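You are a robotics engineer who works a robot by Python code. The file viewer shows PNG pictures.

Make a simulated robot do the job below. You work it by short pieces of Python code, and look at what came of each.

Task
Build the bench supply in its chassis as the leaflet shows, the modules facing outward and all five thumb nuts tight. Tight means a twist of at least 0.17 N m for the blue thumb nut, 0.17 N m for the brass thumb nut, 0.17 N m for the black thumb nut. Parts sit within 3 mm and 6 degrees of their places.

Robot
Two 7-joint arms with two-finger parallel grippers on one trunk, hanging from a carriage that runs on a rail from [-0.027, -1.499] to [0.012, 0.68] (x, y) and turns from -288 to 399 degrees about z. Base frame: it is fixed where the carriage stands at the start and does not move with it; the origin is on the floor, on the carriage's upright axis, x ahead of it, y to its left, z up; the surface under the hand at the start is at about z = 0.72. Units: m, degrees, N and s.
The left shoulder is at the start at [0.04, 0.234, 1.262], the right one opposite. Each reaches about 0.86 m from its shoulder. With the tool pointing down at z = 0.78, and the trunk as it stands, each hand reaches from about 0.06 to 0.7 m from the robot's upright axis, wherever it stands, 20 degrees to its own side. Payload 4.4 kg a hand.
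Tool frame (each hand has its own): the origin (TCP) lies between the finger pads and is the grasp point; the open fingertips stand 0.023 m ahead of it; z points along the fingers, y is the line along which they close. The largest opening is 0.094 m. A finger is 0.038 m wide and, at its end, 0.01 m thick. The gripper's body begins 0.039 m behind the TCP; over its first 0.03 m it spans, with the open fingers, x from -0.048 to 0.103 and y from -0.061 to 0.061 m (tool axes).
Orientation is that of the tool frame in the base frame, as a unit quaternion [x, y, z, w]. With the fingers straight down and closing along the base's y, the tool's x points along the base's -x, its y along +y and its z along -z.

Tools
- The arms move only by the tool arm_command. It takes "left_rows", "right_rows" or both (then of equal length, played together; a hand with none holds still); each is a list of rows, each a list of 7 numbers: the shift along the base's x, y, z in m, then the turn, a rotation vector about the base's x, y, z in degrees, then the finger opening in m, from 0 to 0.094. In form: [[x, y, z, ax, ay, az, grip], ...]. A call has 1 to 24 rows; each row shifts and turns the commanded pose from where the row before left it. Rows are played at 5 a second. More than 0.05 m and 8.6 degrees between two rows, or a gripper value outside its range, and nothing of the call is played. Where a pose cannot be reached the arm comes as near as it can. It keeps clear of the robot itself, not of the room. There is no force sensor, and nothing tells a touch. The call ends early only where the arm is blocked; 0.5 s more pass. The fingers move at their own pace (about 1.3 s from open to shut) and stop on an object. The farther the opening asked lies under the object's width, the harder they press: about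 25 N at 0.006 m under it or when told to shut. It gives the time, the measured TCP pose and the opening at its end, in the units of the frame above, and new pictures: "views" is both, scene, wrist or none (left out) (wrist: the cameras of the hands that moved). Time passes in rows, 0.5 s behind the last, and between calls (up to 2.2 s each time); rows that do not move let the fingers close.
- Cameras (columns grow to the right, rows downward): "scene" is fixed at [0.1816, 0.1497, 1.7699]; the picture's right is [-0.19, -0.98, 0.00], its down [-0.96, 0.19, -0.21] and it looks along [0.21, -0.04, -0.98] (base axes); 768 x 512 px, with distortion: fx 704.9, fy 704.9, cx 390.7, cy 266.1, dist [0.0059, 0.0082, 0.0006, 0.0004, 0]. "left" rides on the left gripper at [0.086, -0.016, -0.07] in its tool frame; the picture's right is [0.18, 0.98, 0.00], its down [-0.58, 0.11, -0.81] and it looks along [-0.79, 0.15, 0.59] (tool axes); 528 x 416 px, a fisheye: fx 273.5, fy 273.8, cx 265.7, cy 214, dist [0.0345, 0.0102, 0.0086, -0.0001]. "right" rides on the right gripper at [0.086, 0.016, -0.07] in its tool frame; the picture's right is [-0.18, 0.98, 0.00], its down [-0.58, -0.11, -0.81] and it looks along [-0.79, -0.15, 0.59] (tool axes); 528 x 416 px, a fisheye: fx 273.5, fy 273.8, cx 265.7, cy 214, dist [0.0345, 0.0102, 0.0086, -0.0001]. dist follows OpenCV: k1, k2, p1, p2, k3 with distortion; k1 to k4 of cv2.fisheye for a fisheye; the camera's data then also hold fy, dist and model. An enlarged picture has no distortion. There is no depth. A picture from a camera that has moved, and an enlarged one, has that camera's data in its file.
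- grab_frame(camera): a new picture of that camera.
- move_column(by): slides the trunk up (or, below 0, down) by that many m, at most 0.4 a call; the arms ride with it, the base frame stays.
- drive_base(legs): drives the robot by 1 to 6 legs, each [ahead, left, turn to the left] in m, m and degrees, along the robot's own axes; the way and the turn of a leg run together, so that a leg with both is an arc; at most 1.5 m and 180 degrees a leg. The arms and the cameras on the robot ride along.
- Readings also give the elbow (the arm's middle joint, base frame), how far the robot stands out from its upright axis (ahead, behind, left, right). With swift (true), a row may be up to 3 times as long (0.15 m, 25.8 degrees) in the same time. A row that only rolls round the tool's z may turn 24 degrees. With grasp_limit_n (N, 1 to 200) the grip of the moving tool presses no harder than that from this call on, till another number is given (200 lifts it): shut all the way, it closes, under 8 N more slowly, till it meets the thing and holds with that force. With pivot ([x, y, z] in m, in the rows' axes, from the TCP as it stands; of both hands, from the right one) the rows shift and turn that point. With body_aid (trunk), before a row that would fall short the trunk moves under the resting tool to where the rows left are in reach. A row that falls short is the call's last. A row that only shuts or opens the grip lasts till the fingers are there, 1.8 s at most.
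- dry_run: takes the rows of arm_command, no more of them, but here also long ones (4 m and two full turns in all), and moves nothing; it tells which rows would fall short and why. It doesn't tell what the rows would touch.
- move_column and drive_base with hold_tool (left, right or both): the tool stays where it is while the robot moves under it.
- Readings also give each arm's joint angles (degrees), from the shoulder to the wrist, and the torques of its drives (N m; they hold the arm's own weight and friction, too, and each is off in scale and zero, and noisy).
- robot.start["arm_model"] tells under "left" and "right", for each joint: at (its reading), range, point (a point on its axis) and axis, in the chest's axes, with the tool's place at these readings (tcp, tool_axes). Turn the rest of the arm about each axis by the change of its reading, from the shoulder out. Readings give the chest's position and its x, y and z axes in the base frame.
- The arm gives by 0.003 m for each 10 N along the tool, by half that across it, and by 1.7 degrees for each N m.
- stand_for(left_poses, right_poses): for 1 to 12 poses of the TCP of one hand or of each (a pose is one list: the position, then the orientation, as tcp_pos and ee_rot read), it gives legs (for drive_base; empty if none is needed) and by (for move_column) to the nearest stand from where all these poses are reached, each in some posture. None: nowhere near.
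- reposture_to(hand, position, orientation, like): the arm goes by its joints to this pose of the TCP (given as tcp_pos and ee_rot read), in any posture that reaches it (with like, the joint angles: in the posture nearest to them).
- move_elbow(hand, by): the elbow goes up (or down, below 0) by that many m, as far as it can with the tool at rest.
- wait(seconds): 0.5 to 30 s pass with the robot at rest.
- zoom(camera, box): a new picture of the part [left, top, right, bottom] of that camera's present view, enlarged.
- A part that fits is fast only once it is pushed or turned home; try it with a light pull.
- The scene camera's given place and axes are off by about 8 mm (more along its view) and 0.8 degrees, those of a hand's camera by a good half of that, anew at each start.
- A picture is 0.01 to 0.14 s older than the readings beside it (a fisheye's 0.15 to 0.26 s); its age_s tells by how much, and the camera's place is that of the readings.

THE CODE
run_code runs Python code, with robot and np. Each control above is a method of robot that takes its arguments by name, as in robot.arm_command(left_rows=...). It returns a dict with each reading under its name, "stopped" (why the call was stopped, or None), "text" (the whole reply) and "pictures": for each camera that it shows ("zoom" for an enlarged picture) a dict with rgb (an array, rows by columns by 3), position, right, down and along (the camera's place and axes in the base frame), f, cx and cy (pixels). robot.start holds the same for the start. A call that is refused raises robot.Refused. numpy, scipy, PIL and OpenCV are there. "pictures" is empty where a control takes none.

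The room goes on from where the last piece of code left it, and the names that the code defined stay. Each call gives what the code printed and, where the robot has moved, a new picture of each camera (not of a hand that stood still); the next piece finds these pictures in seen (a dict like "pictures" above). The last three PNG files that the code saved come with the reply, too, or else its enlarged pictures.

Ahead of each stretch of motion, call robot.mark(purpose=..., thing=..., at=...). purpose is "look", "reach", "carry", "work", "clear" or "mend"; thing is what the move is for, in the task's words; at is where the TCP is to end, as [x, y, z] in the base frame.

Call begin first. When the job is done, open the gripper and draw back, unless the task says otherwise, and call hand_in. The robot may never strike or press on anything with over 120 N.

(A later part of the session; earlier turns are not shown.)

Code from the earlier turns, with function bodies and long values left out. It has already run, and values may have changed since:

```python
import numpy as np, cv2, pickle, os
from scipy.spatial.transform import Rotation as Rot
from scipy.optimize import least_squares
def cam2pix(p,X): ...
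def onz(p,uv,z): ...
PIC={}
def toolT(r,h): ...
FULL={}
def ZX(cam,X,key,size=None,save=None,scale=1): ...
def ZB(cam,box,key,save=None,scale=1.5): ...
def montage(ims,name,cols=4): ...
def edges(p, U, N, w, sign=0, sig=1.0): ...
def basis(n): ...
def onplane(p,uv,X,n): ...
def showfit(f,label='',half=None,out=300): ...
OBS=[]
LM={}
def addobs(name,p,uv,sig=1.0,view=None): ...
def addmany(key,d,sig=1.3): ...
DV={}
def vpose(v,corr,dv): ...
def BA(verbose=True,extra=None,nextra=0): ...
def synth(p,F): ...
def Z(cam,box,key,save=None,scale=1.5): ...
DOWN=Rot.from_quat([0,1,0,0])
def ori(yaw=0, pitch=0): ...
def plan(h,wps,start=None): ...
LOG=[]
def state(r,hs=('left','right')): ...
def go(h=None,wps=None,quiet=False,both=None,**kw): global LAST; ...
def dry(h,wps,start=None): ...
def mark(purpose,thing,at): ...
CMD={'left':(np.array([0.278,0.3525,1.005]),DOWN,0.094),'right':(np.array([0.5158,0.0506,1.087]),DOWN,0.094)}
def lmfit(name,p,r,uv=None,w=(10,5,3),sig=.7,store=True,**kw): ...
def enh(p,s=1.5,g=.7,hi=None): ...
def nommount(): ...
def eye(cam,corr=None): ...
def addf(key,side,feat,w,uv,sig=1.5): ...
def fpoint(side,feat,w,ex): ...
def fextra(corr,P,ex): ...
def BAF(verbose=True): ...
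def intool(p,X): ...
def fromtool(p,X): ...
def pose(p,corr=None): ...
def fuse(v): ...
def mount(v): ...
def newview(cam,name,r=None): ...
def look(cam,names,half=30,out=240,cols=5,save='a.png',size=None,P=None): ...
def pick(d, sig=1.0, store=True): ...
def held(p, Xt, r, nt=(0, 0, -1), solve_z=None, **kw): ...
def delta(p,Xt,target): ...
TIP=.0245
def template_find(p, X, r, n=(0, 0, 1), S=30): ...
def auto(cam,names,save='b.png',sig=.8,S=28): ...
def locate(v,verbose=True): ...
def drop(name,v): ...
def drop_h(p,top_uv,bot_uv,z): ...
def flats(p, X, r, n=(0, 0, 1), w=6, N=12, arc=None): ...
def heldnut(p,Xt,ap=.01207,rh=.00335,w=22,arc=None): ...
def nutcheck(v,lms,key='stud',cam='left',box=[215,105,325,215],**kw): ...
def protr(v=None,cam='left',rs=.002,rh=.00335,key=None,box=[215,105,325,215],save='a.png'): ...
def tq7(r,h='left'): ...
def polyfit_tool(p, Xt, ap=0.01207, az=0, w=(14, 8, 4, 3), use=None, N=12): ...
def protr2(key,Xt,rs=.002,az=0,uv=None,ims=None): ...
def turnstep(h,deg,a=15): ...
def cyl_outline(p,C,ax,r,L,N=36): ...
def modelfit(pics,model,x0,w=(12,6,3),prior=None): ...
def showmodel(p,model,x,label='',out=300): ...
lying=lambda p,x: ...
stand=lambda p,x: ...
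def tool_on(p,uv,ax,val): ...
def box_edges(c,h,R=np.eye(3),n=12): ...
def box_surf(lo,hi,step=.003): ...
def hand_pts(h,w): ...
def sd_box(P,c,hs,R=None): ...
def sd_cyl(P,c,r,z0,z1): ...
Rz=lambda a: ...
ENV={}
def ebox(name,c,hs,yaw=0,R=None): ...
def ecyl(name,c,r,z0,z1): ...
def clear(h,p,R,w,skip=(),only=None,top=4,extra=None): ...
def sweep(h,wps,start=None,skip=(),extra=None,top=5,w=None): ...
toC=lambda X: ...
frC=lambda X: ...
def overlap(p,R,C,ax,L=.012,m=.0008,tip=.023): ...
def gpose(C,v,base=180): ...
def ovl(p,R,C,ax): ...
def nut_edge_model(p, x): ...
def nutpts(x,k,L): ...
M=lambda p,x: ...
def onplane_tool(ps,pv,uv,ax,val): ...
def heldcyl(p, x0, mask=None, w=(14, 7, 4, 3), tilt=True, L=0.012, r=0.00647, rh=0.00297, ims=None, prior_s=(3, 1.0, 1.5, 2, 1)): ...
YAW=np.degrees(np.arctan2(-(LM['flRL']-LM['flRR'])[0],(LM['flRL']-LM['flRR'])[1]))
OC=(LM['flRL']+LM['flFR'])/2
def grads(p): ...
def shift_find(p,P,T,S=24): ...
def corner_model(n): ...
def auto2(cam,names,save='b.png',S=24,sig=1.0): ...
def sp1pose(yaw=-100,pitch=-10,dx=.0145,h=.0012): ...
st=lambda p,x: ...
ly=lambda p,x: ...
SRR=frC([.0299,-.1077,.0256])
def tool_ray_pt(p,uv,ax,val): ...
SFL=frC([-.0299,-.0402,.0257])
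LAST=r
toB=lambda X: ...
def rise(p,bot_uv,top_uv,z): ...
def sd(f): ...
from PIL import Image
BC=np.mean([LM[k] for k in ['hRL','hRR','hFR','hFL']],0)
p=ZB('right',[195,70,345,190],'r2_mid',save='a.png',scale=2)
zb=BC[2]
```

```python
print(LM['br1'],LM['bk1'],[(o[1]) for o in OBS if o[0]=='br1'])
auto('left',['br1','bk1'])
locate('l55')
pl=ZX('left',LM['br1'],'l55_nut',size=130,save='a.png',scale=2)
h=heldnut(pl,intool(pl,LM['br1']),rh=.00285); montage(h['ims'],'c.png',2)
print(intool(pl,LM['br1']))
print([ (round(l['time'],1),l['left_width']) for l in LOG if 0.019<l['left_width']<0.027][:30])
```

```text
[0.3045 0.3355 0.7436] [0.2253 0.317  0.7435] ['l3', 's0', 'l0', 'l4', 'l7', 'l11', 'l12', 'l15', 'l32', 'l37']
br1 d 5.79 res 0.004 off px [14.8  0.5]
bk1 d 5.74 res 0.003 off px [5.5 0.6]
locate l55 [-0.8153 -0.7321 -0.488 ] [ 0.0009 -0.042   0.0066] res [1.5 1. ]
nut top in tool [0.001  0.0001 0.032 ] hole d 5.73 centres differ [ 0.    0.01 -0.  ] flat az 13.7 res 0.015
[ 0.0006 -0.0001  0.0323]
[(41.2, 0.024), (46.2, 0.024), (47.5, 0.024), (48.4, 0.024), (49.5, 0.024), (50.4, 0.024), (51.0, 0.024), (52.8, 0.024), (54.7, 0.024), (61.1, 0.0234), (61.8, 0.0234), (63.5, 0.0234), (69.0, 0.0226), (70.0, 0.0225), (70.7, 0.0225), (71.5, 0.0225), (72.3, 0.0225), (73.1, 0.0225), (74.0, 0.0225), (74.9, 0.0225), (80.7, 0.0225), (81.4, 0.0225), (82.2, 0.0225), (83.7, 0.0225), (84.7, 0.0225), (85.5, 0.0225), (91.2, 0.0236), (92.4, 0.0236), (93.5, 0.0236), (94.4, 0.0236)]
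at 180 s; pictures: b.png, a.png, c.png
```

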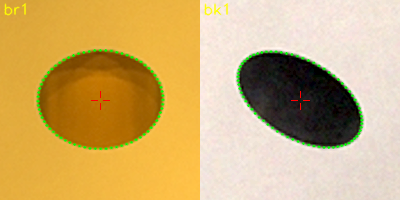

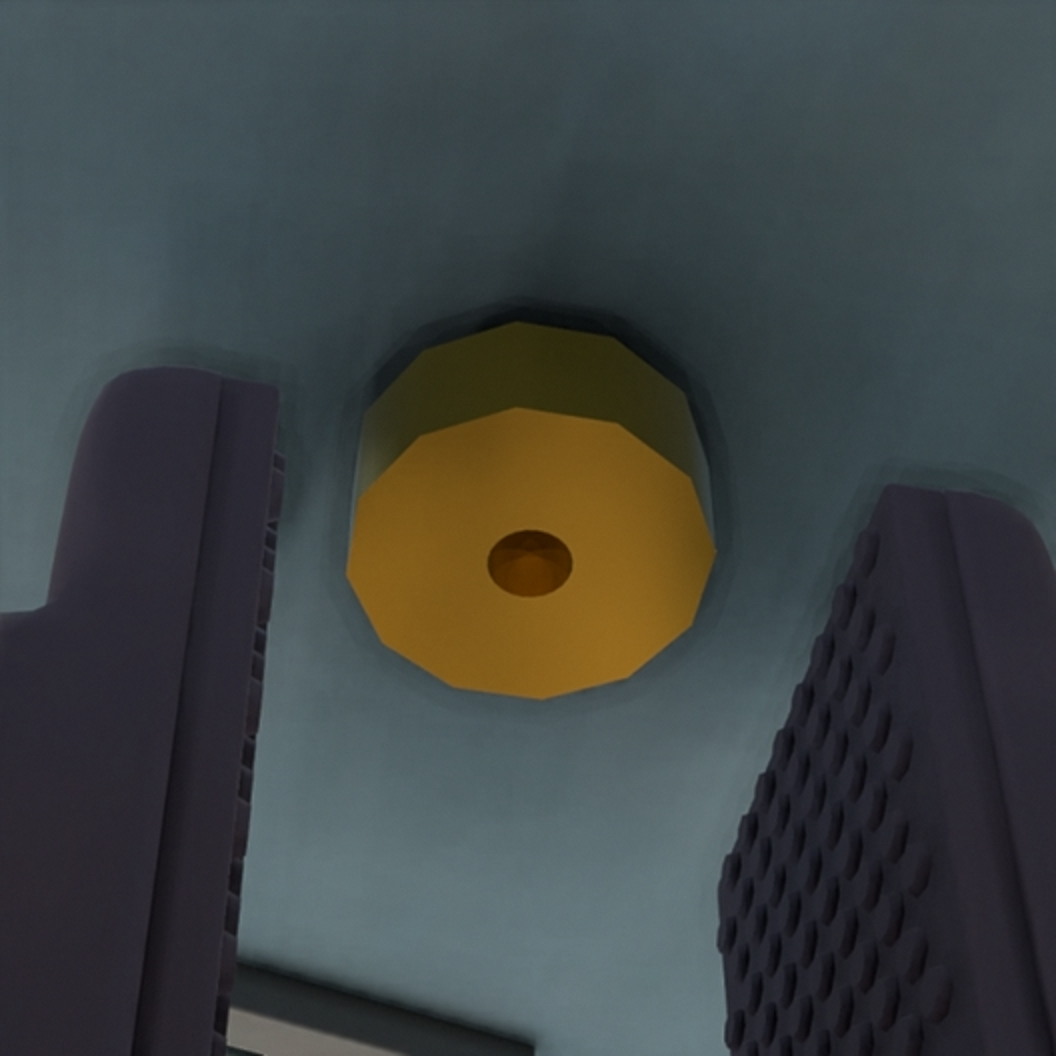

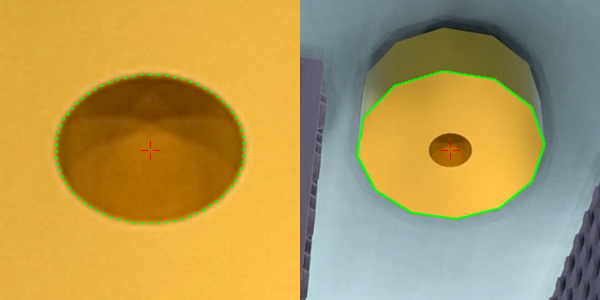

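```python
print((tool_on(pl,[(278,386),(220,377),(160,366),(115,378),(88,425),(66,510),(48,603),(2,613),(240,800),(220,1000)],0,.0187)*1000).round(1))
print((tool_on(pl,[(884,487),(945,490),(990,495),(1030,525),(1054,565)],0,.0187)*1000).round(1))
print(LAST['left_width'], TIP)
for n in ['clear','sweep','ebox','ecyl','box_surf']: sd(globals()[n])
print(ENV.keys() if isinstance(ENV,dict) else ENV)
```

```text
[[ 18.7 -18.   22.4]
 [ 18.7 -21.3  22.4]
 [ 18.7 -24.6  22.5]
 [ 18.7 -26.9  20.8]
 [ 18.7 -27.9  16.4]
 [ 18.7 -28.2   9.3]
 [ 18.7 -28.2   2.2]
 [ 18.7 -30.2   1. ]
 [ 18.7 -17.8  -9.3]
 [ 18.7 -17.7 -21.2]]
[[18.7 17.7 22. ]
 [18.7 21.5 22.7]
 [18.7 24.4 22.9]
 [18.7 26.5 20.7]
 [18.7 27.5 17.3]]
0.0344 0.0245
clear BUILD_LIST STORE_FAST_LOAD_FAST:out, R as_matrix + NULL|self CALL STORE_FAST:Rm dict + NULL hand_pts + NULL h, w CALL CALL STORE_FAST:parts extra POP_JUMP_IF_NONE:to L1 extra, parts 'load' STORE_SUBSCR parts items + NULL|self CALL GET_ITER FOR_ITER:to L7 UNPACK_SEQUENCE STORE_FAST_STORE_FAST:pn, P P, Rm T BINARY_OP:@ p BINARY_OP:+ STORE_FAST:W ENV items + NULL|self CALL GET_ITER FOR_ITER:to L6 UNPACK_SEQUENCE STORE_FAST_STORE_FAST:en, f en, skip CONTAINS_OP POP_JUMP_IF_TRUE:to L4 only TO_BOOL POP_JUMP_IF_FALSE:to L5 en, only CONTAINS_OP POP_JUMP_IF_FALSE:to L5 JUMP_BACKWARD:to L3 out append + NULL|self round + NULL float + NULL f W CALL min + NULL|self CALL CALL 1000 BINARY_OP:* 1 CALL pn, en BUILD_TUPLE CALL JUMP_BACKWARD:to L3 END_FOR JUMP_BACKWARD:to L2 END_FOR sorted + NULL out CALL None top BINARY_SLICE RETURN_VALUE

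sweep plan + NULL h, wps start CALL UNPACK_SEQUENCE STORE_FAST_STORE_FAST:rows, _ start COPY TO_BOOL POP_JUMP_IF_TRUE:to L1 CMD h BINARY_SUBSCR UNPACK_SEQUENCE STORE_FAST_STORE_FAST:p, R STORE_FAST:g BUILD_MAP STORE_FAST:best enumerate + NULL rows CALL GET_ITER FOR_ITER:to L9 UNPACK_SEQUENCE STORE_FAST_STORE_FAST:i, r (0, 1) GET_ITER FOR_ITER:to L8 STORE_FAST:k p np array + NULL|self r None 3 BINARY_SLICE CALL 2 BINARY_OP:/ BINARY_OP:+ STORE_FAST:p Rot from_rotvec + NULL|self np radians + NULL|self r 3 6 BINARY_SLICE CALL 2 BINARY_OP:/ CALL R BINARY_OP:* STORE_FAST:R clear + NULL h, p R, w COPY TO_BOOL POP_JUMP_IF_TRUE:to L4 r 6 BINARY_SUBSCR skip 99 extra ('top', 'extra') CALL_KW GET_ITER FOR_ITER:to L7 UNPACK_SEQUENCE STORE_FAST:d STORE_FAST:pn STORE_FAST:en d best get + NULL|self pn en BUILD_TUPLE (1000000000.0,) CALL 0 BINARY_SUBSCR COMPARE_OP:bool(<) POP_JUMP_IF_TRUE:to L6 JUMP_BACKWARD:to L5 d i BUILD_TUPLE best pn en BUILD_TUPLE STORE_SUBSCR JUMP_BACKWARD:to L5 END_FOR JUMP_BACKWARD:to L3 END_FOR JUMP_BACKWARD:to L2 END_FOR print + NULL sorted + NULL best items + NULL|self CALL GET_ITER k v SWAP BUILD_LIST SWAP GET_ITER FOR_ITER:to L11 UNPACK_SEQUENCE STORE_FAST:k STORE_FAST:v v 0 BINARY_SUBSCR k 0 BINARY_SUBSCR k 1 BINARY_SUBSCR v 1 BINARY_SUBSCR BUILD_TUPLE LIST_APPEND JUMP_BACKWARD:to L10 END_FOR SWAP STORE_FAST:v STORE_FAST:k CALL None top BINARY_SLICE 'rows' len + NULL rows CALL CALL RETURN_CONST:None SWAP SWAP STORE_FAST:v STORE_FAST:k RERAISE

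ebox MAKE_CELL:c MAKE_CELL:hs MAKE_CELL:R np array + NULL|self c float CALL STORE_DEREF:c np array + NULL|self hs float CALL STORE_DEREF:hs R POP_JUMP_IF_NOT_NONE:to L1 Rz + NULL yaw CALL JUMP_FORWARD:to L2 R STORE_DEREF:R R c hs BUILD_TUPLE <code object <lambda> at 0x7f2a4f7c3d20, file "<string>", line 28> MAKE_FUNCTION SET_FUNCTION_ATTRIBUTE:closure ENV name STORE_SUBSCR RETURN_CONST:None

ecyl MAKE_CELL:c MAKE_CELL:r MAKE_CELL:z0 MAKE_CELL:z1 np array + NULL|self c float CALL STORE_DEREF:c c r z0 z1 BUILD_TUPLE <code object <lambda> at 0x7f2a4f7c3e10, file "<string>", line 30> MAKE_FUNCTION SET_FUNCTION_ATTRIBUTE:closure ENV name STORE_SUBSCR RETURN_CONST:None

box_surf np minimum + NULL|self lo, hi CALL np maximum + NULL|self lo, hi CALL STORE_FAST_STORE_FAST:hi, lo zip + NULL lo, hi CALL GET_ITER a b SWAP BUILD_LIST SWAP GET_ITER FOR_ITER:to L2 UNPACK_SEQUENCE STORE_FAST_STORE_FAST:a, b np linspace + NULL|self a, b max + NULL 2 int + NULL np ceil + NULL|self b, a BINARY_OP:- step BINARY_OP:/ CALL CALL 1 BINARY_OP:+ CALL CALL LIST_APPEND JUMP_BACKWARD:to L1 END_FOR STORE_FAST:g STORE_FAST:a STORE_FAST:b np stack + NULL|self np meshgrid g 'indexing' 'ij' BUILD_MAP CALL_FUNCTION_EX -1 CALL reshape + NULL|self -1 3 CALL STORE_FAST_LOAD_FAST:P, P np isclose + NULL|self P, lo CALL np isclose + NULL|self P, hi CALL BINARY_OP:| any + NULL|self 1 CALL BINARY_SUBSCR RETURN_VALUE SWAP SWAP STORE_FAST:b STORE_FAST:a RERAISE

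dict_keys(['table', 'leaflet', 'lid', 'hL', 'hR', 'rail0', 'rail1', 'railb0', 'railb1', 'floor', 'rear', 'front', 'post1', 'post1b', 'post2', 'post2b', 'toroid', 'bluenut', 's_rl', 's_rr', 's_fl', 's_fr', 'br1', 'br2', 'bk1', 'bk2', 'wood', 'mat', 'leaffoot'])
at 180 s; pictures: none, as the robot has not moved
```

```python
pR,RR_,_=CMD['right']; pL,RL_,_=CMD['left']
tR=pR+RR_.apply([0,0.0005,0.0208]); tL=pL+RL_.apply([0.001,0.0001,0.0127])
print(tR,tL)
mark('reach','circuit board and brass thumb nut',tR)
r=go(both={'right':[dict(p=tR,n=2),dict(n=1),dict(g=.009,n=1)],'left':[dict(p=tL,n=2),dict(n=1),dict(g=.016,n=1)]})
print(r['left_width'],r['right_width'])
newview('right','r3'); newview('left','l56')
p=ZB('right',[170,20,370,220],'r3_pcb',save='a.png',scale=2)
pl=ZX('left',fromtool(FULL['left'],[0,0,.019]),'l56_nut',size=130,save='b.png',scale=1.5)
```

```text
[ 0.5037 -0.1134  0.7765] [0.3042 0.3365 0.7645]
right t=182.4 tcp [ 0.503  -0.1131  0.7748] err mm [-0.7  0.3 -1.7] deg [-0.08 -0.14 -0.01] w 0.0171 
   q [52.5, 24.5, -85.8, 79.5, 57.7, -73.1, 25.4] tq [19.32, 1.33, 6.23, 3.65, 0.14, -0.02, 0.02]
left t=182.4 tcp [0.3053 0.3364 0.7637] err mm [ 1.1 -0.1 -0.8] deg [-0.18  0.14 -0.3 ] w 0.0229 
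   q [61.6, 61.8, -119.8, 113.0, 47.0, -49.3, -5.0] tq [12.6, 6.37, 5.24, 2.38, 0.0, 0.07, 0.06]
0.0229 0.0171
at 182 s; pictures: scene, right, left, a.png, b.png
```

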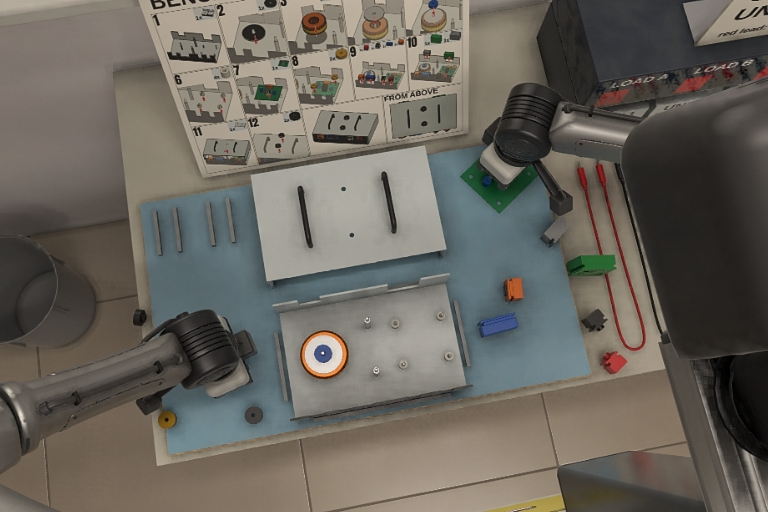

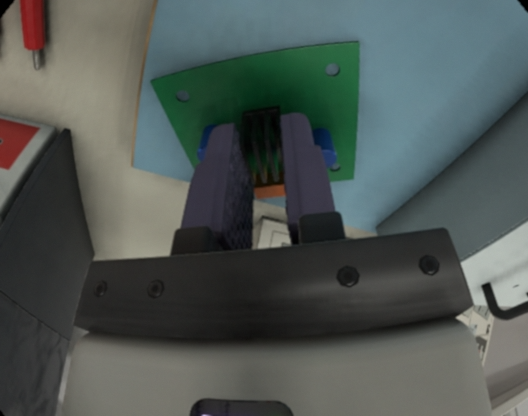

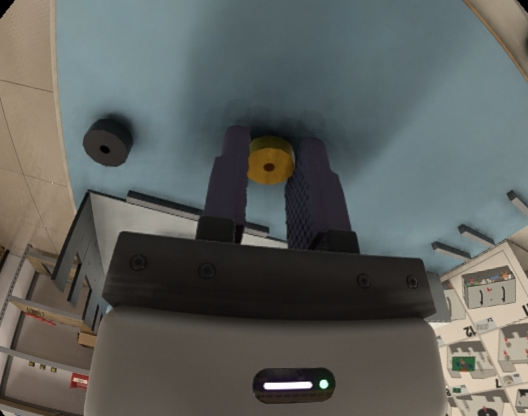

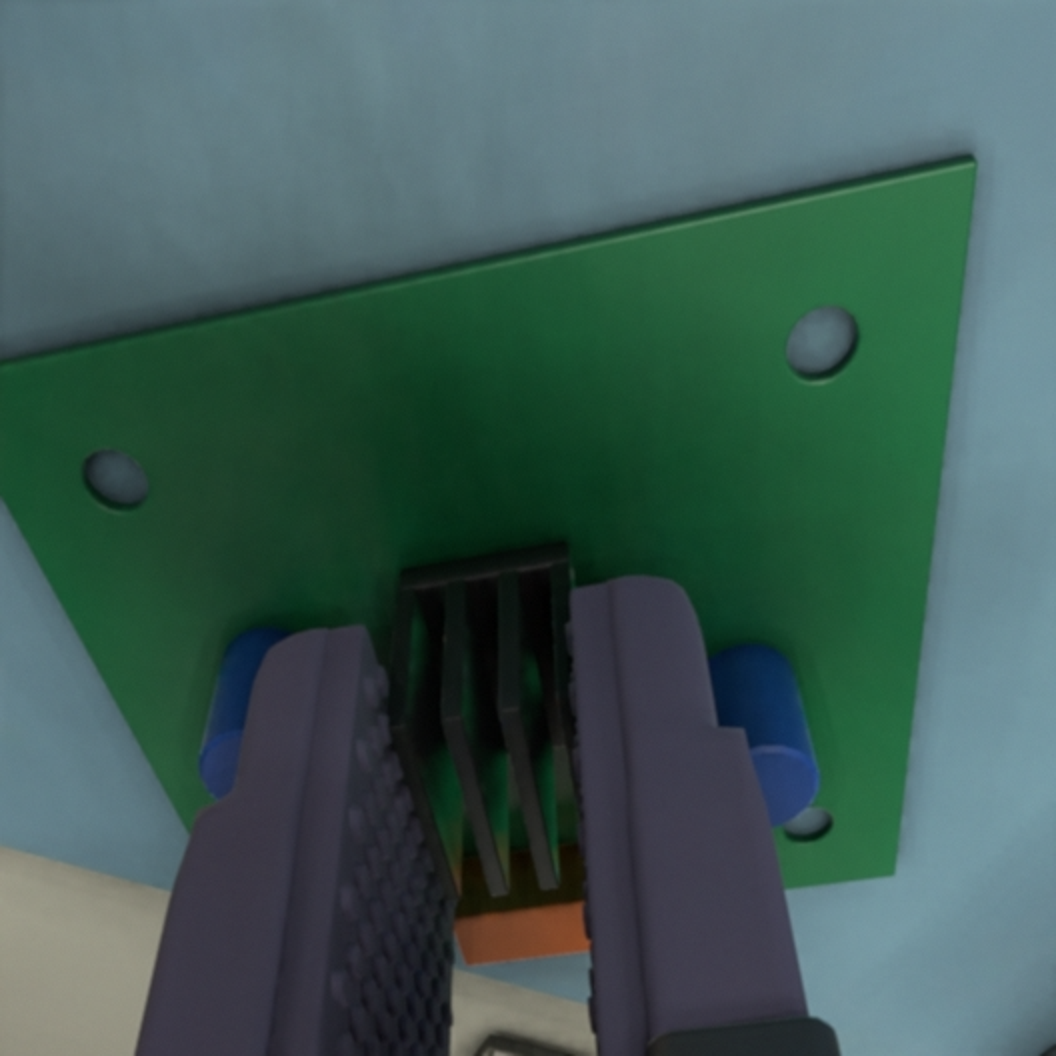

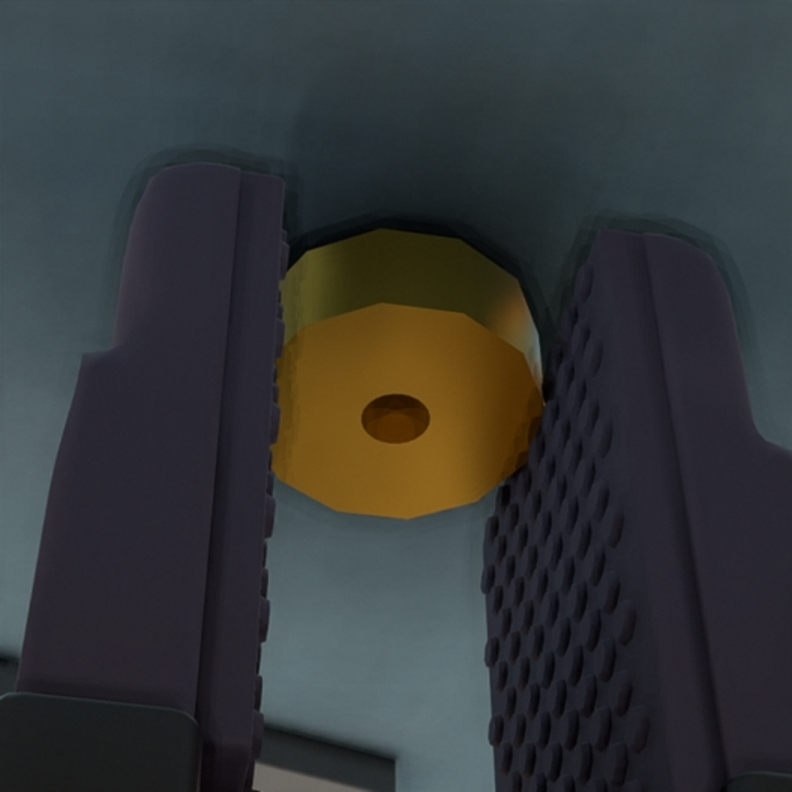

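```python
def fit_tool(pics,pts,x0,w=(16,8,4,3),prior=None,vis=None):
    # rigid model (points P, tangents T in the part's frame, m) -> pose in the tool frame; x: mm, deg on top of R0
    t0,R0=x0; x=np.zeros(6)
    def T(x): return t0+x[:3]/1000, Rot.from_rotvec(np.radians(x[3:])).as_matrix()@R0
    def pj(p,P):
        e,Re=eye(p['cam']); return cam2pix(p,(P-e)@Re)
    P0,T0=pts
    for ww in w:
        data=[]
        for p in pics:
            t,R=T(x); P=P0@R.T+t; U=pj(p,P); H,W=p['rgb'].shape[:2]
            ok=(U[:,0]>ww+3)&(U[:,0]<W-ww-3)&(U[:,1]>ww+3)&(U[:,1]<H-ww-3)
            if vis is not None: ok&=vis(p,P)
            if ok.sum()<2: continue
            Tp=pj(p,P+1e-5*T0@R.T)-U; Nn=np.c_[Tp[:,1],-Tp[:,0]]; Nn/=np.linalg.norm(Nn,axis=1)[:,None]+1e-12
            E,g=edges(p,U[ok],Nn[ok],ww); data.append((p,ok,E,Nn[ok],np.clip(g/(np.percentile(g,40)+1e-6),0,1)))
        def f(x):
            t,R=T(x); r=[wt*((pj(p,P0[ok]@R.T+t)-E)*Nn).sum(1) for p,ok,E,Nn,wt in data]
            if prior is not None: r.append(x/np.array(prior))
            return np.concatenate(r)
        s=least_squares(f,x,loss='cauchy',f_scale=max(.7,ww/5)); x=s.x
    t,R=T(x); ims=[]
    for p,ok,E,Nn,wt in data:
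        im=p['rgb'].copy()
        for u in pj(p,P0[ok]@R.T+t): cv2.circle(im,tuple(int(round(v)) for v in u),1,(255,0,0),-1)
        ims.append(im)
    return t,R,np.median(abs(s.fun)),ims
def notfinger(p,P):
    # points not hidden by the fingers or the gripper's body
    e,Re=eye(p['cam']); hw=LAST[p['cam']+'_width']/2; ok=np.ones(len(P),bool)
    for s in np.linspace(.05,.98,60):
        Q=e+s*(P-e); th=np.where(Q[:,2]>.003,.0115,.0155)
        ok&=~((abs(Q[:,0])<.0197)&(abs(Q[:,1])>hw-.0007)&(abs(Q[:,1])<hw+th)&(Q[:,2]<.024))
        ok&=~((abs(Q[:,0])<.03)&(abs(Q[:,1])<.05)&(Q[:,2]<-.036))
    return ok
def seg(a,b,n=12,m=.05):
    a,b=np.array(a,float),np.array(b,float); s=np.linspace(m,1-m,n)[:,None]; return a+(b-a)*s,np.tile((b-a)/np.linalg.norm(b-a),(n,1))
def circ(c,r,n=36,ax=2):
    t=np.linspace(0,2*np.pi,n,endpoint=False); P=np.c_[np.cos(t),np.sin(t),0*t]; T=np.c_[-np.sin(t),np.cos(t),0*t]
    o=[(1-ax+1+i)%3 for i in range(3)] if ax!=2 else [0,1,2]
    if ax==0: P=P[:,[2,0,1]];T=T[:,[2,0,1]]
    if ax==1: P=P[:,[1,2,0]];T=T[:,[1,2,0]]
    return np.array(c)+r*P,T
def cat(L): return np.vstack([l[0] for l in L]),np.vstack([l[1] for l in L])
import cv2
a,b=.0418,.0458
PCBM=cat([seg((-a,-b,-.0016),(-a,b,-.0016),30),seg((-a,b,0),(a,b,0),30),seg((-a,-b,0),(a*.4,-b,0),20),seg((a,b,0),(a,.03,0),8),circ((-.03,.034,0),.0032),circ((-.03,-.034,0),.0032)])
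Rd=DOWN.as_matrix().T
def fitpcb(key,t0,R0):
    pics=[ZB('right',[140,50,260,170],key+'a',scale=1),ZB('right',[270,20,380,130],key+'b',scale=1),ZB('right',[280,100,380,200],key+'c',scale=1)]
    t,R,res,ims=fit_tool(pics,PCBM,(t0,R0),vis=notfinger,prior=(3,3,1,2,2,2))
    Image.fromarray(np.hstack(ims)).save('a.png')
    print('pcb in tool',t*1000,'rot',np.degrees(Rot.from_matrix(R@Rd.T).as_rotvec()),'res',res); return t,R
tP,RP=fitpcb('r3',np.array([-.004,0,.042]),Rd)
ST={k:LM[k] for k in ['s_rl','s_rr','s_fl','s_fr']}; print(ST,SRR,SFL,[toC(v) for v in ST.values()])
```

```text
pcb in tool [-3.8403 -0.1749 42.5443] rot [-0.0969 -0.1156  0.0516] res 0.2956001961405703
{'s_rl': array([0.3122, 0.0945, 0.7523]), 's_rr': array([0.3109, 0.0268, 0.7591]), 's_fl': array([0.2523, 0.0956, 0.7591]), 's_fr': array([0.2511, 0.0281, 0.7524])} [0.3107 0.0271 0.7583] [0.2522 0.0957 0.7584] [array([ 0.0301, -0.0402,  0.0196]), array([ 0.0301, -0.1079,  0.0265]), array([-0.0297, -0.0403,  0.0265]), array([-0.0297, -0.1078,  0.0197])]
at 182 s; pictures: a.png
```

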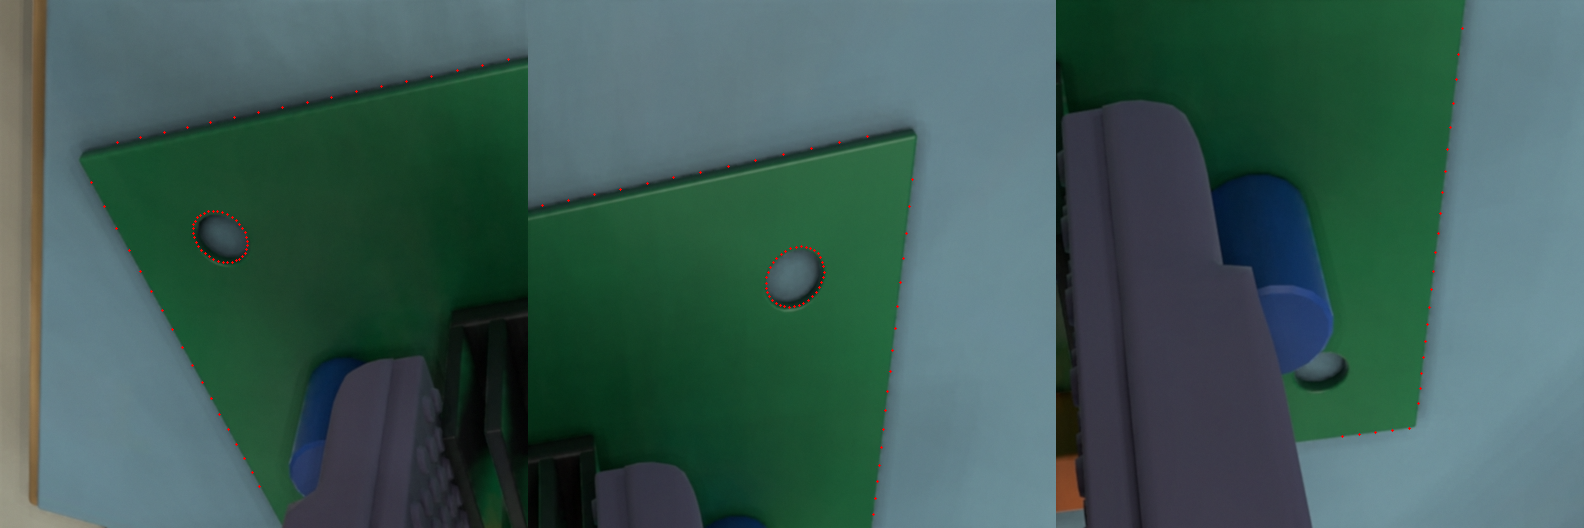

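```python
print(OC,YAW,[(k,(toC(LM[k])*1000).round(1)) for k in ['flRL','flRR','flFR','flFL','post1','post2','stud','wRRi','wFRi','wRLi']])
sd(frC); sd(toC)
CB=np.mean(list(ST.values()),0); v=(ST['s_rl']+ST['s_rr']-ST['s_fl']-ST['s_fr']); u=(ST['s_rl']-ST['s_rr']+ST['s_fl']-ST['s_fr'])
print(CB,np.degrees(np.arctan2(v[1],v[0])),np.degrees(np.arctan2(-u[0],u[1])))
RT=ori(YAW); ztop=0.7591+.007+.0016
PH=np.r_[CB[:2],ztop]-RT.apply(tP); print(PH)
load=np.vstack([box_surf(np.array([-.042,-.046,-.0016]),np.array([.042,.046,0]))])@RP.T+tP
p0=CMD['right'][0]
wp=[dict(d=[0,0,.03],n=1),dict(p=[p0[0]-.035,p0[1]+.005,.845],R=ori(26)),dict(p=[.40,-.06,.862],R=ori(14)),dict(p=[PH[0]+.02,PH[1]-.02,.862],R=ori(1.5)),dict(p=[PH[0],PH[1],.85],R=RT,n=1),dict(p=PH,v=.022),dict(n=2)]
sweep('right',wp,extra=load,w=.017,skip=('table','mat','wood'),top=8); dry('right',wp)
```

```text
[0.2829 0.1353 0.7327] -1.0991527520676982 [('flRL', array([ 77. , 124.4,   1. ])), ('flRR', array([  77.2, -124.6,    1. ])), ('flFR', array([ -76.6, -124.6,    1.1])), ('flFL', array([-76.9, 124.7,   0. ])), ('post1', array([34.8, -0.2, 79.8])), ('post2', array([-34.9,  -0.3,  79.6])), ('stud', array([ 2. , 67.7, 57.6])), ('wRRi', array([  77.1, -124.7,   63.8])), ('wFRi', array([ -76.4, -124.3,   62.5])), ('wRLi', array([ 77. , 124.5,  63.8]))]
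<lambda> OC np array + NULL|self X CALL RC T BINARY_OP:@ BINARY_OP:+ RETURN_VALUE

<lambda> np array + NULL|self X CALL OC BINARY_OP:- RC BINARY_OP:@ RETURN_VALUE

[0.2816 0.0613 0.7557] -1.125760685818681 -1.0949183642996023
[0.2778 0.0615 0.8102]
[(8.1, 'load', 's_rr', 12), (8.2, 'load', 's_fl', 12), (15.0, 'load', 's_fr', 12), (15.3, 'load', 's_rl', 12), (22.2, 'load', 'post2b', 11), (22.3, 'load', 'post1b', 11), (22.7, 'load', 'rear', 7), (25.2, 'load', 'post2', 10)] rows 15
every row is in reach
at 182 s; pictures: scene
```

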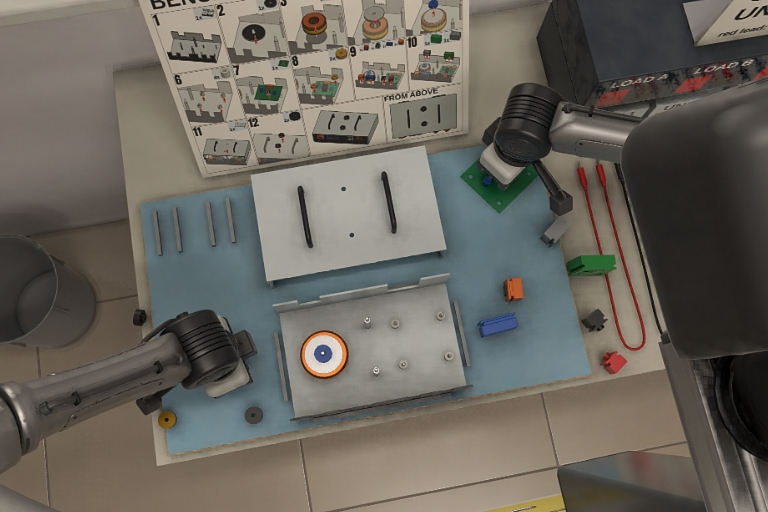

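```python
OC[2]=0.7335
mark('carry','circuit board',PH)
r=go('right',wp)
newview('right','r4')
Image.fromarray(FULL['right']['rgb']).resize((1056,832),Image.LANCZOS).save('b.png')
tP,RP=fitpcb('r4',tP,RP)
```

```text
right t=185.7 tcp [0.2776 0.0624 0.8108] err mm [-0.2  0.9  0.6] deg [-0.12 -0.11  0.18] w 0.0171 
   q [39.7, 9.4, -90.5, 105.1, 39.6, -94.2, 94.9] tq [12.69, -4.87, 5.02, 6.03, 0.05, 0.14, 0.01]
pcb in tool [-4.2287 -0.1584 42.701 ] rot [-0.142  -0.112  -0.0364] res 0.317868932040704
at 186 s; pictures: scene, right, b.png, a.png
```

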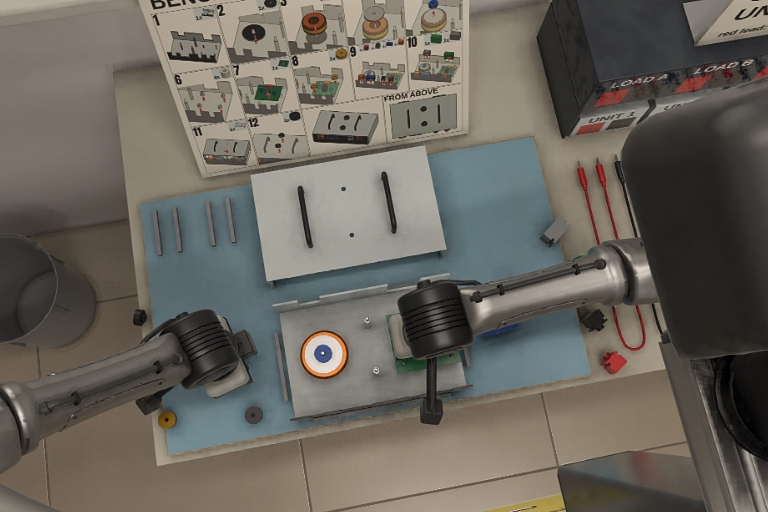

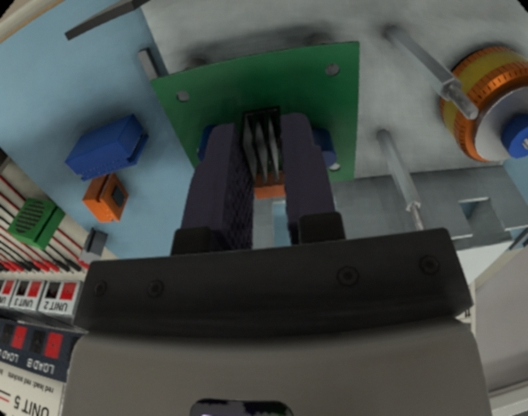

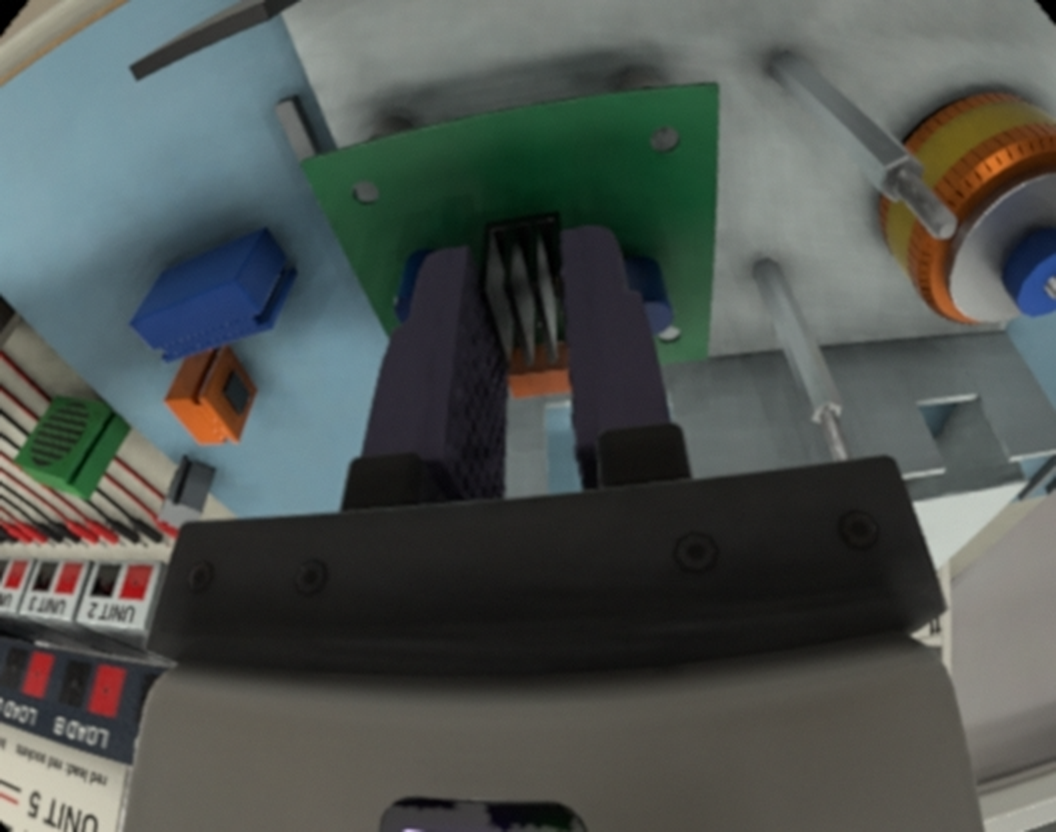

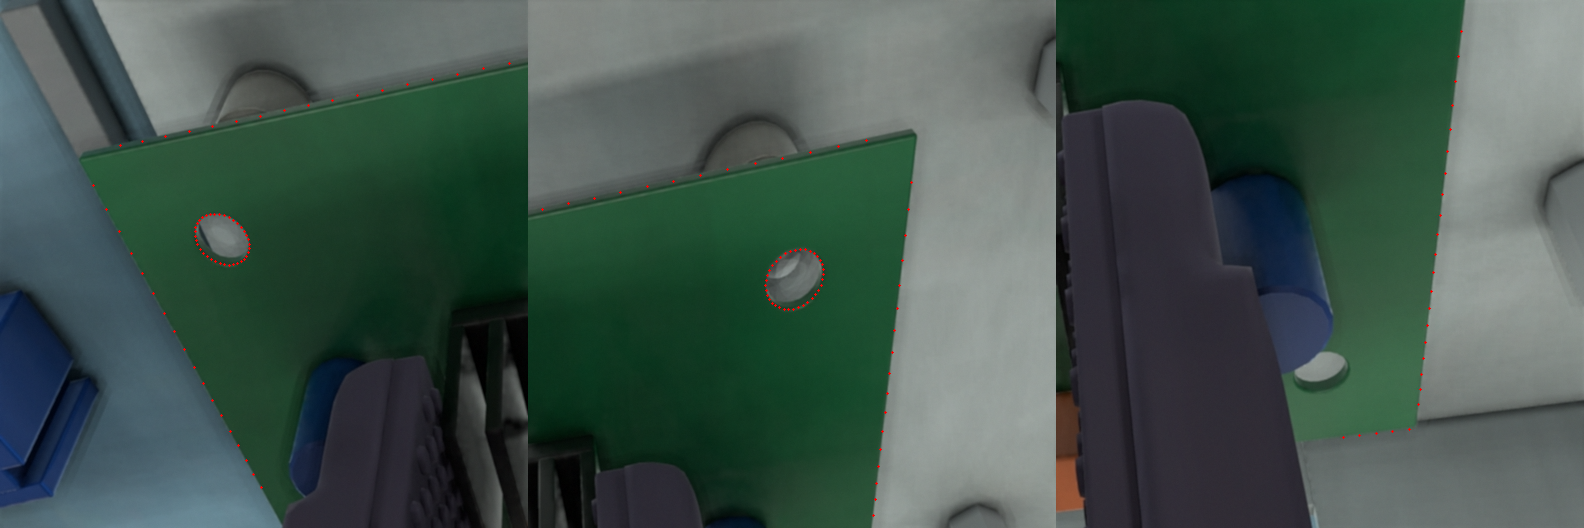

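```python
tP=np.array([-.00403,-.00017,.0426])
ZB('right',[50,100,170,220],'r4_blue',scale=2); ZB('right',[0,185,110,280],'r4_green',scale=2); ZB('right',[60,160,150,270],'r4_or',scale=2)
res=look('right',['post2','stud','wFRi','wFRo','flRL','wRLi','gyLi','gyRi','rdRi','rdRo'],half=36,out=300,cols=5)
```

```text
at 186 s; pictures: a.png
```

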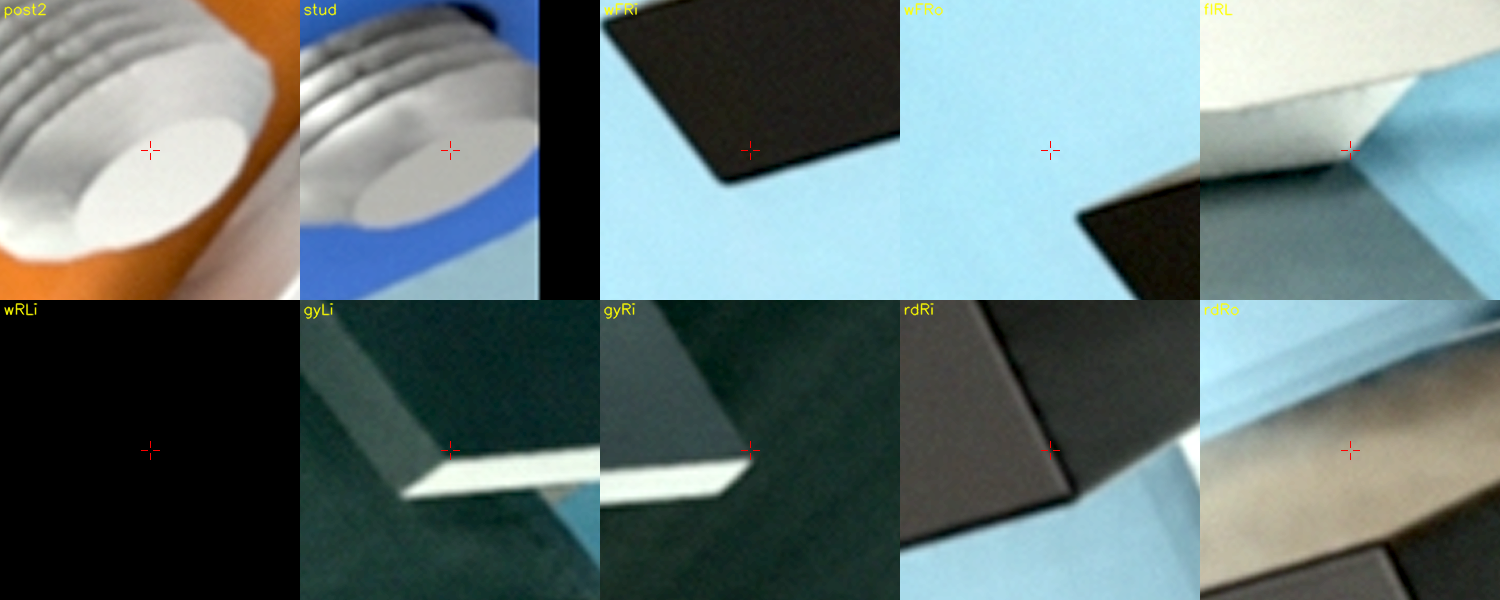

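```python
pick({'post2':(161,183),'stud':(449,174),'wFRi':(725,186),'wFRo':(1075,215),'flRL':(1349,158),'gyLi':(446,459),'gyRi':(754,459),'rdRi':(1076,499),'rdRo':(1388,541)})
locate('r4')
def holes_err(view='r4'):
    p=FULL['right']
    for k,h in {'s_rl':(.03,.034),'s_rr':(.03,-.034),'s_fl':(-.03,.034),'s_fr':(-.03,-.034)}.items():
        X=fromtool(p,tP+RP@np.r_[h,0]); print(k,'hole-stud',((X-LM[k])*1000).round(2))
holes_err()
BAF(); print(eye('right')[0],DV['r4']); tP2,RP=fitpcb('r4',tP,RP); holes_err()
print(fromtool(FULL['right'],[0,0,0]),CMD['right'][0],LAST['right_tcp_pos'])
```

```text
locate r4 [-0.6807 -0.17   -0.5153] [0.0017 0.0017 0.0885] res [0.8 0.4 3.9 1.4 0.2 0.7 0.6 1.6 2. ]
s_rl hole-stud [-1.06  0.89 15.09]
s_rr hole-stud [-0.77  0.54  8.11]
s_fl hole-stud [-1.2   0.68  7.95]
s_fr hole-stud [-1.01  0.25 14.6 ]
scene mm [3.7543 1.4521 8.8793] deg [0.1996 1.0183 0.1975] sd [1.36 1.56 0.71] [0.09 0.08 0.03]
left mm [-1.8982  1.4601 -6.1807] deg [-0.244   0.0269 -0.087 ] sd [0.11 0.26 0.27] [0.04 0.04 0.03]
right mm [-0.3673  3.1781  7.2315] deg [0.1378 0.0667 0.1513] sd [0.19 0.3  0.3 ] [0.08 0.07 0.05]
rms 0.5643997776277209 bad [('matRL', 'l1', np.float64(1.7)), ('barLi', 'l0', np.float64(1.6)), ('s_fr', 's0', np.float64(1.6)), ('lfBLi', 'l0', np.float64(1.4)), ('matRL', 'l2', np.float64(1.3)), ('lidFL', 's0', np.float64(1.3))] ex [ 0.0002  0.0001 -0.0003  0.0004  0.0009 -0.0002  0.0023 -0.0007 -0.0077]
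[ 0.0785  0.0142 -0.0688] [-0.0004 -0.0001 -0.0003  0.0001 -0.     -0.    ]
pcb in tool [-4.2385 -0.1512 42.8063] rot [-0.0979 -0.1371 -0.0686] res 0.21302997558569192
s_rl hole-stud [-1.    0.83 15.31]
s_rr hole-stud [-0.61  0.45  8.45]
s_fl hole-stud [-1.15  0.54  8.14]
s_fr hole-stud [-0.87  0.08 14.95]
[0.2767 0.0621 0.8101] [0.2778 0.0615 0.8102] [0.2776, 0.0624, 0.8108]
at 186 s; pictures: a.png
```

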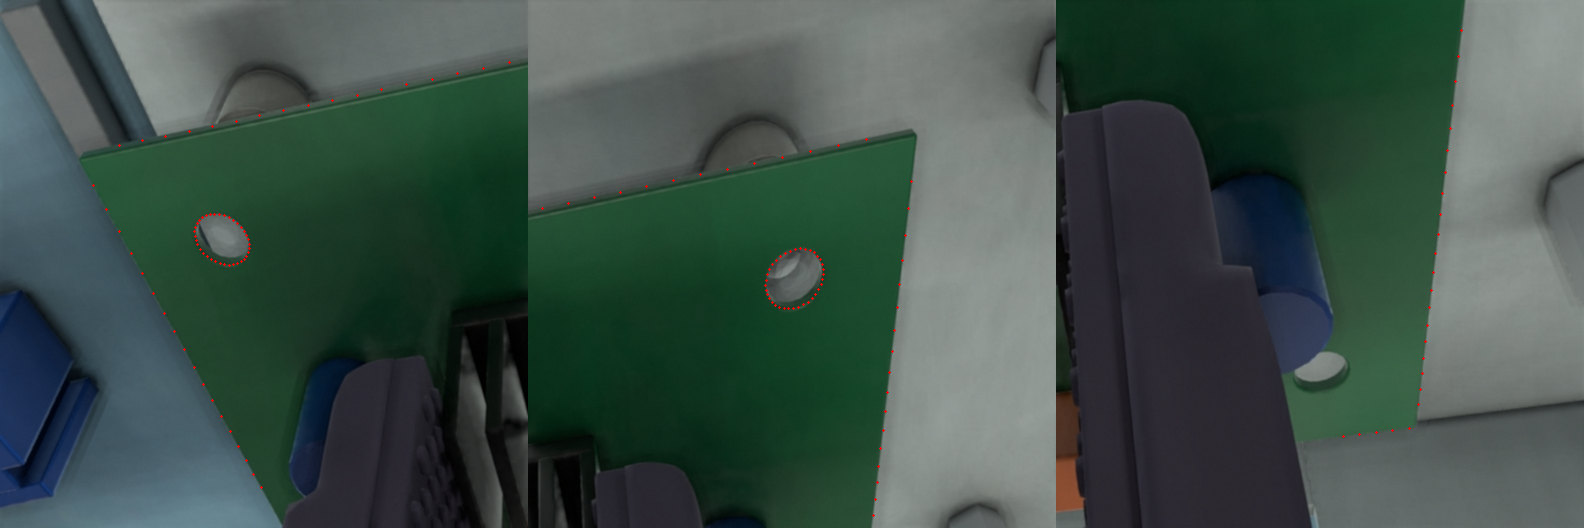

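```python
mark('carry','circuit board',CMD['right'][0]+[.0009,-.0005,-.0204])
r=go('right',[dict(d=[.0009,-.0005,-.004],R=ori(YAW-.2),n=1),dict(d=[0,0,-.0085],n=3),dict(n=1)])
newview('right','r5'); tP2,RP2=fitpcb('r5',tP,RP)
```

```text
right t=187.0 tcp [0.2783 0.0606 0.798 ] err mm [-0.4 -0.4  0.3] deg [-0.23 -0.11  0.04] w 0.0171 
   q [39.0, 9.5, -90.7, 103.2, 38.9, -92.6, 94.2] tq [13.49, -4.68, 6.05, 5.99, -0.2, -0.07, 0.06]
pcb in tool [-4.4726 -0.1028 42.9043] rot [-0.0474  0.1381 -0.0436] res 0.4125048431377694
at 187 s; pictures: scene, right, a.png
```

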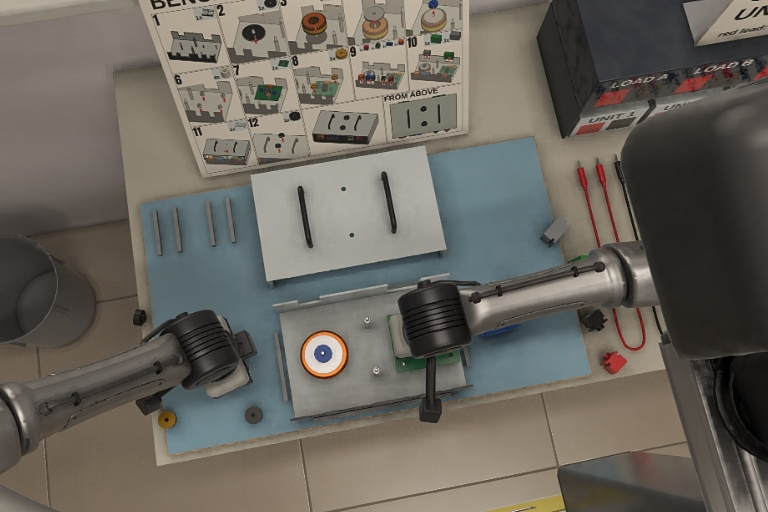

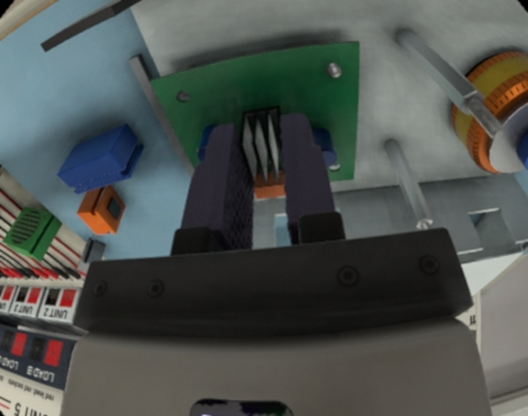

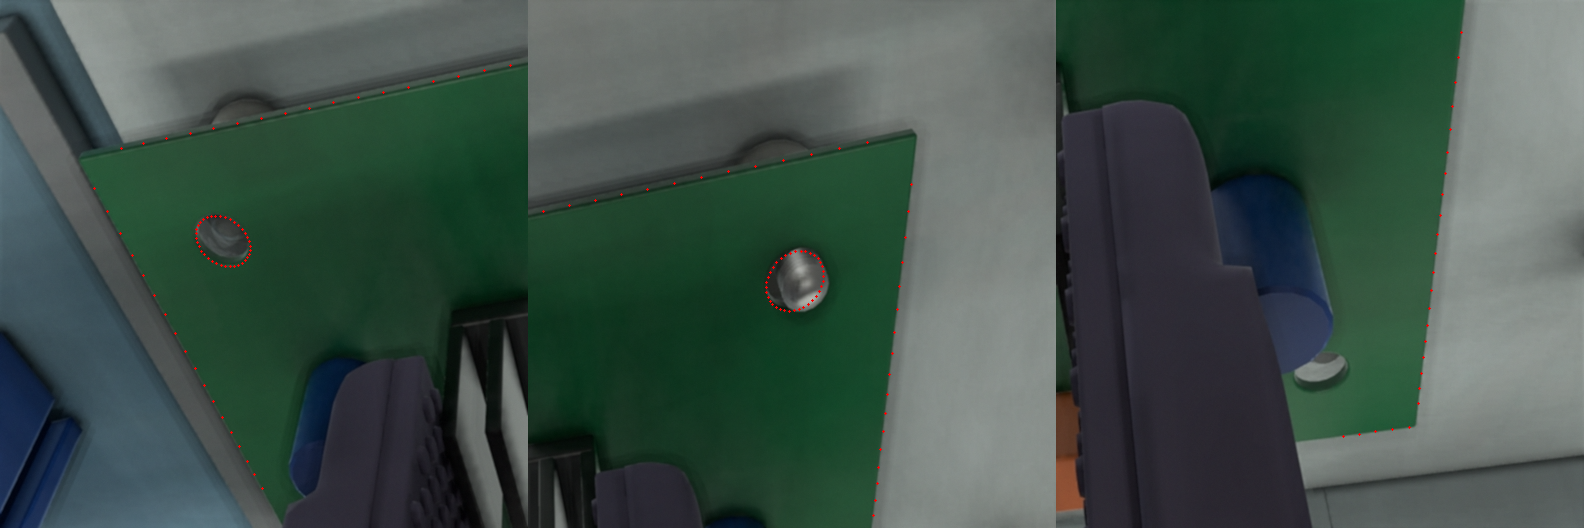

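```python
r=go('right',[dict(d=[0.0003,0,-.0086],n=3),dict(n=1)])
newview('right','r6'); tP2,RP2=fitpcb('r6',tP,RP)
res=look('right',['post2','wFRi','wFRo','flRL','gyLi','gyRi','rdRi','rdRo'],half=36,out=300,cols=4,save='b.png')
```

```text
right t=187.8 tcp [0.2783 0.062  0.7908] err mm [-0.7  1.   1.7] deg [0.   0.   0.15] w 0.0171 
   q [38.5, 9.5, -91.0, 102.2, 38.3, -91.5, 93.7] tq [12.5, -3.79, 5.19, 4.11, -0.27, 0.06, 0.04]
pcb in tool [-4.4408  0.0593 42.4463] rot [ 1.1925 -0.4018  0.1003] res 0.6905029890953601
at 188 s; pictures: scene, right, a.png, b.png
```

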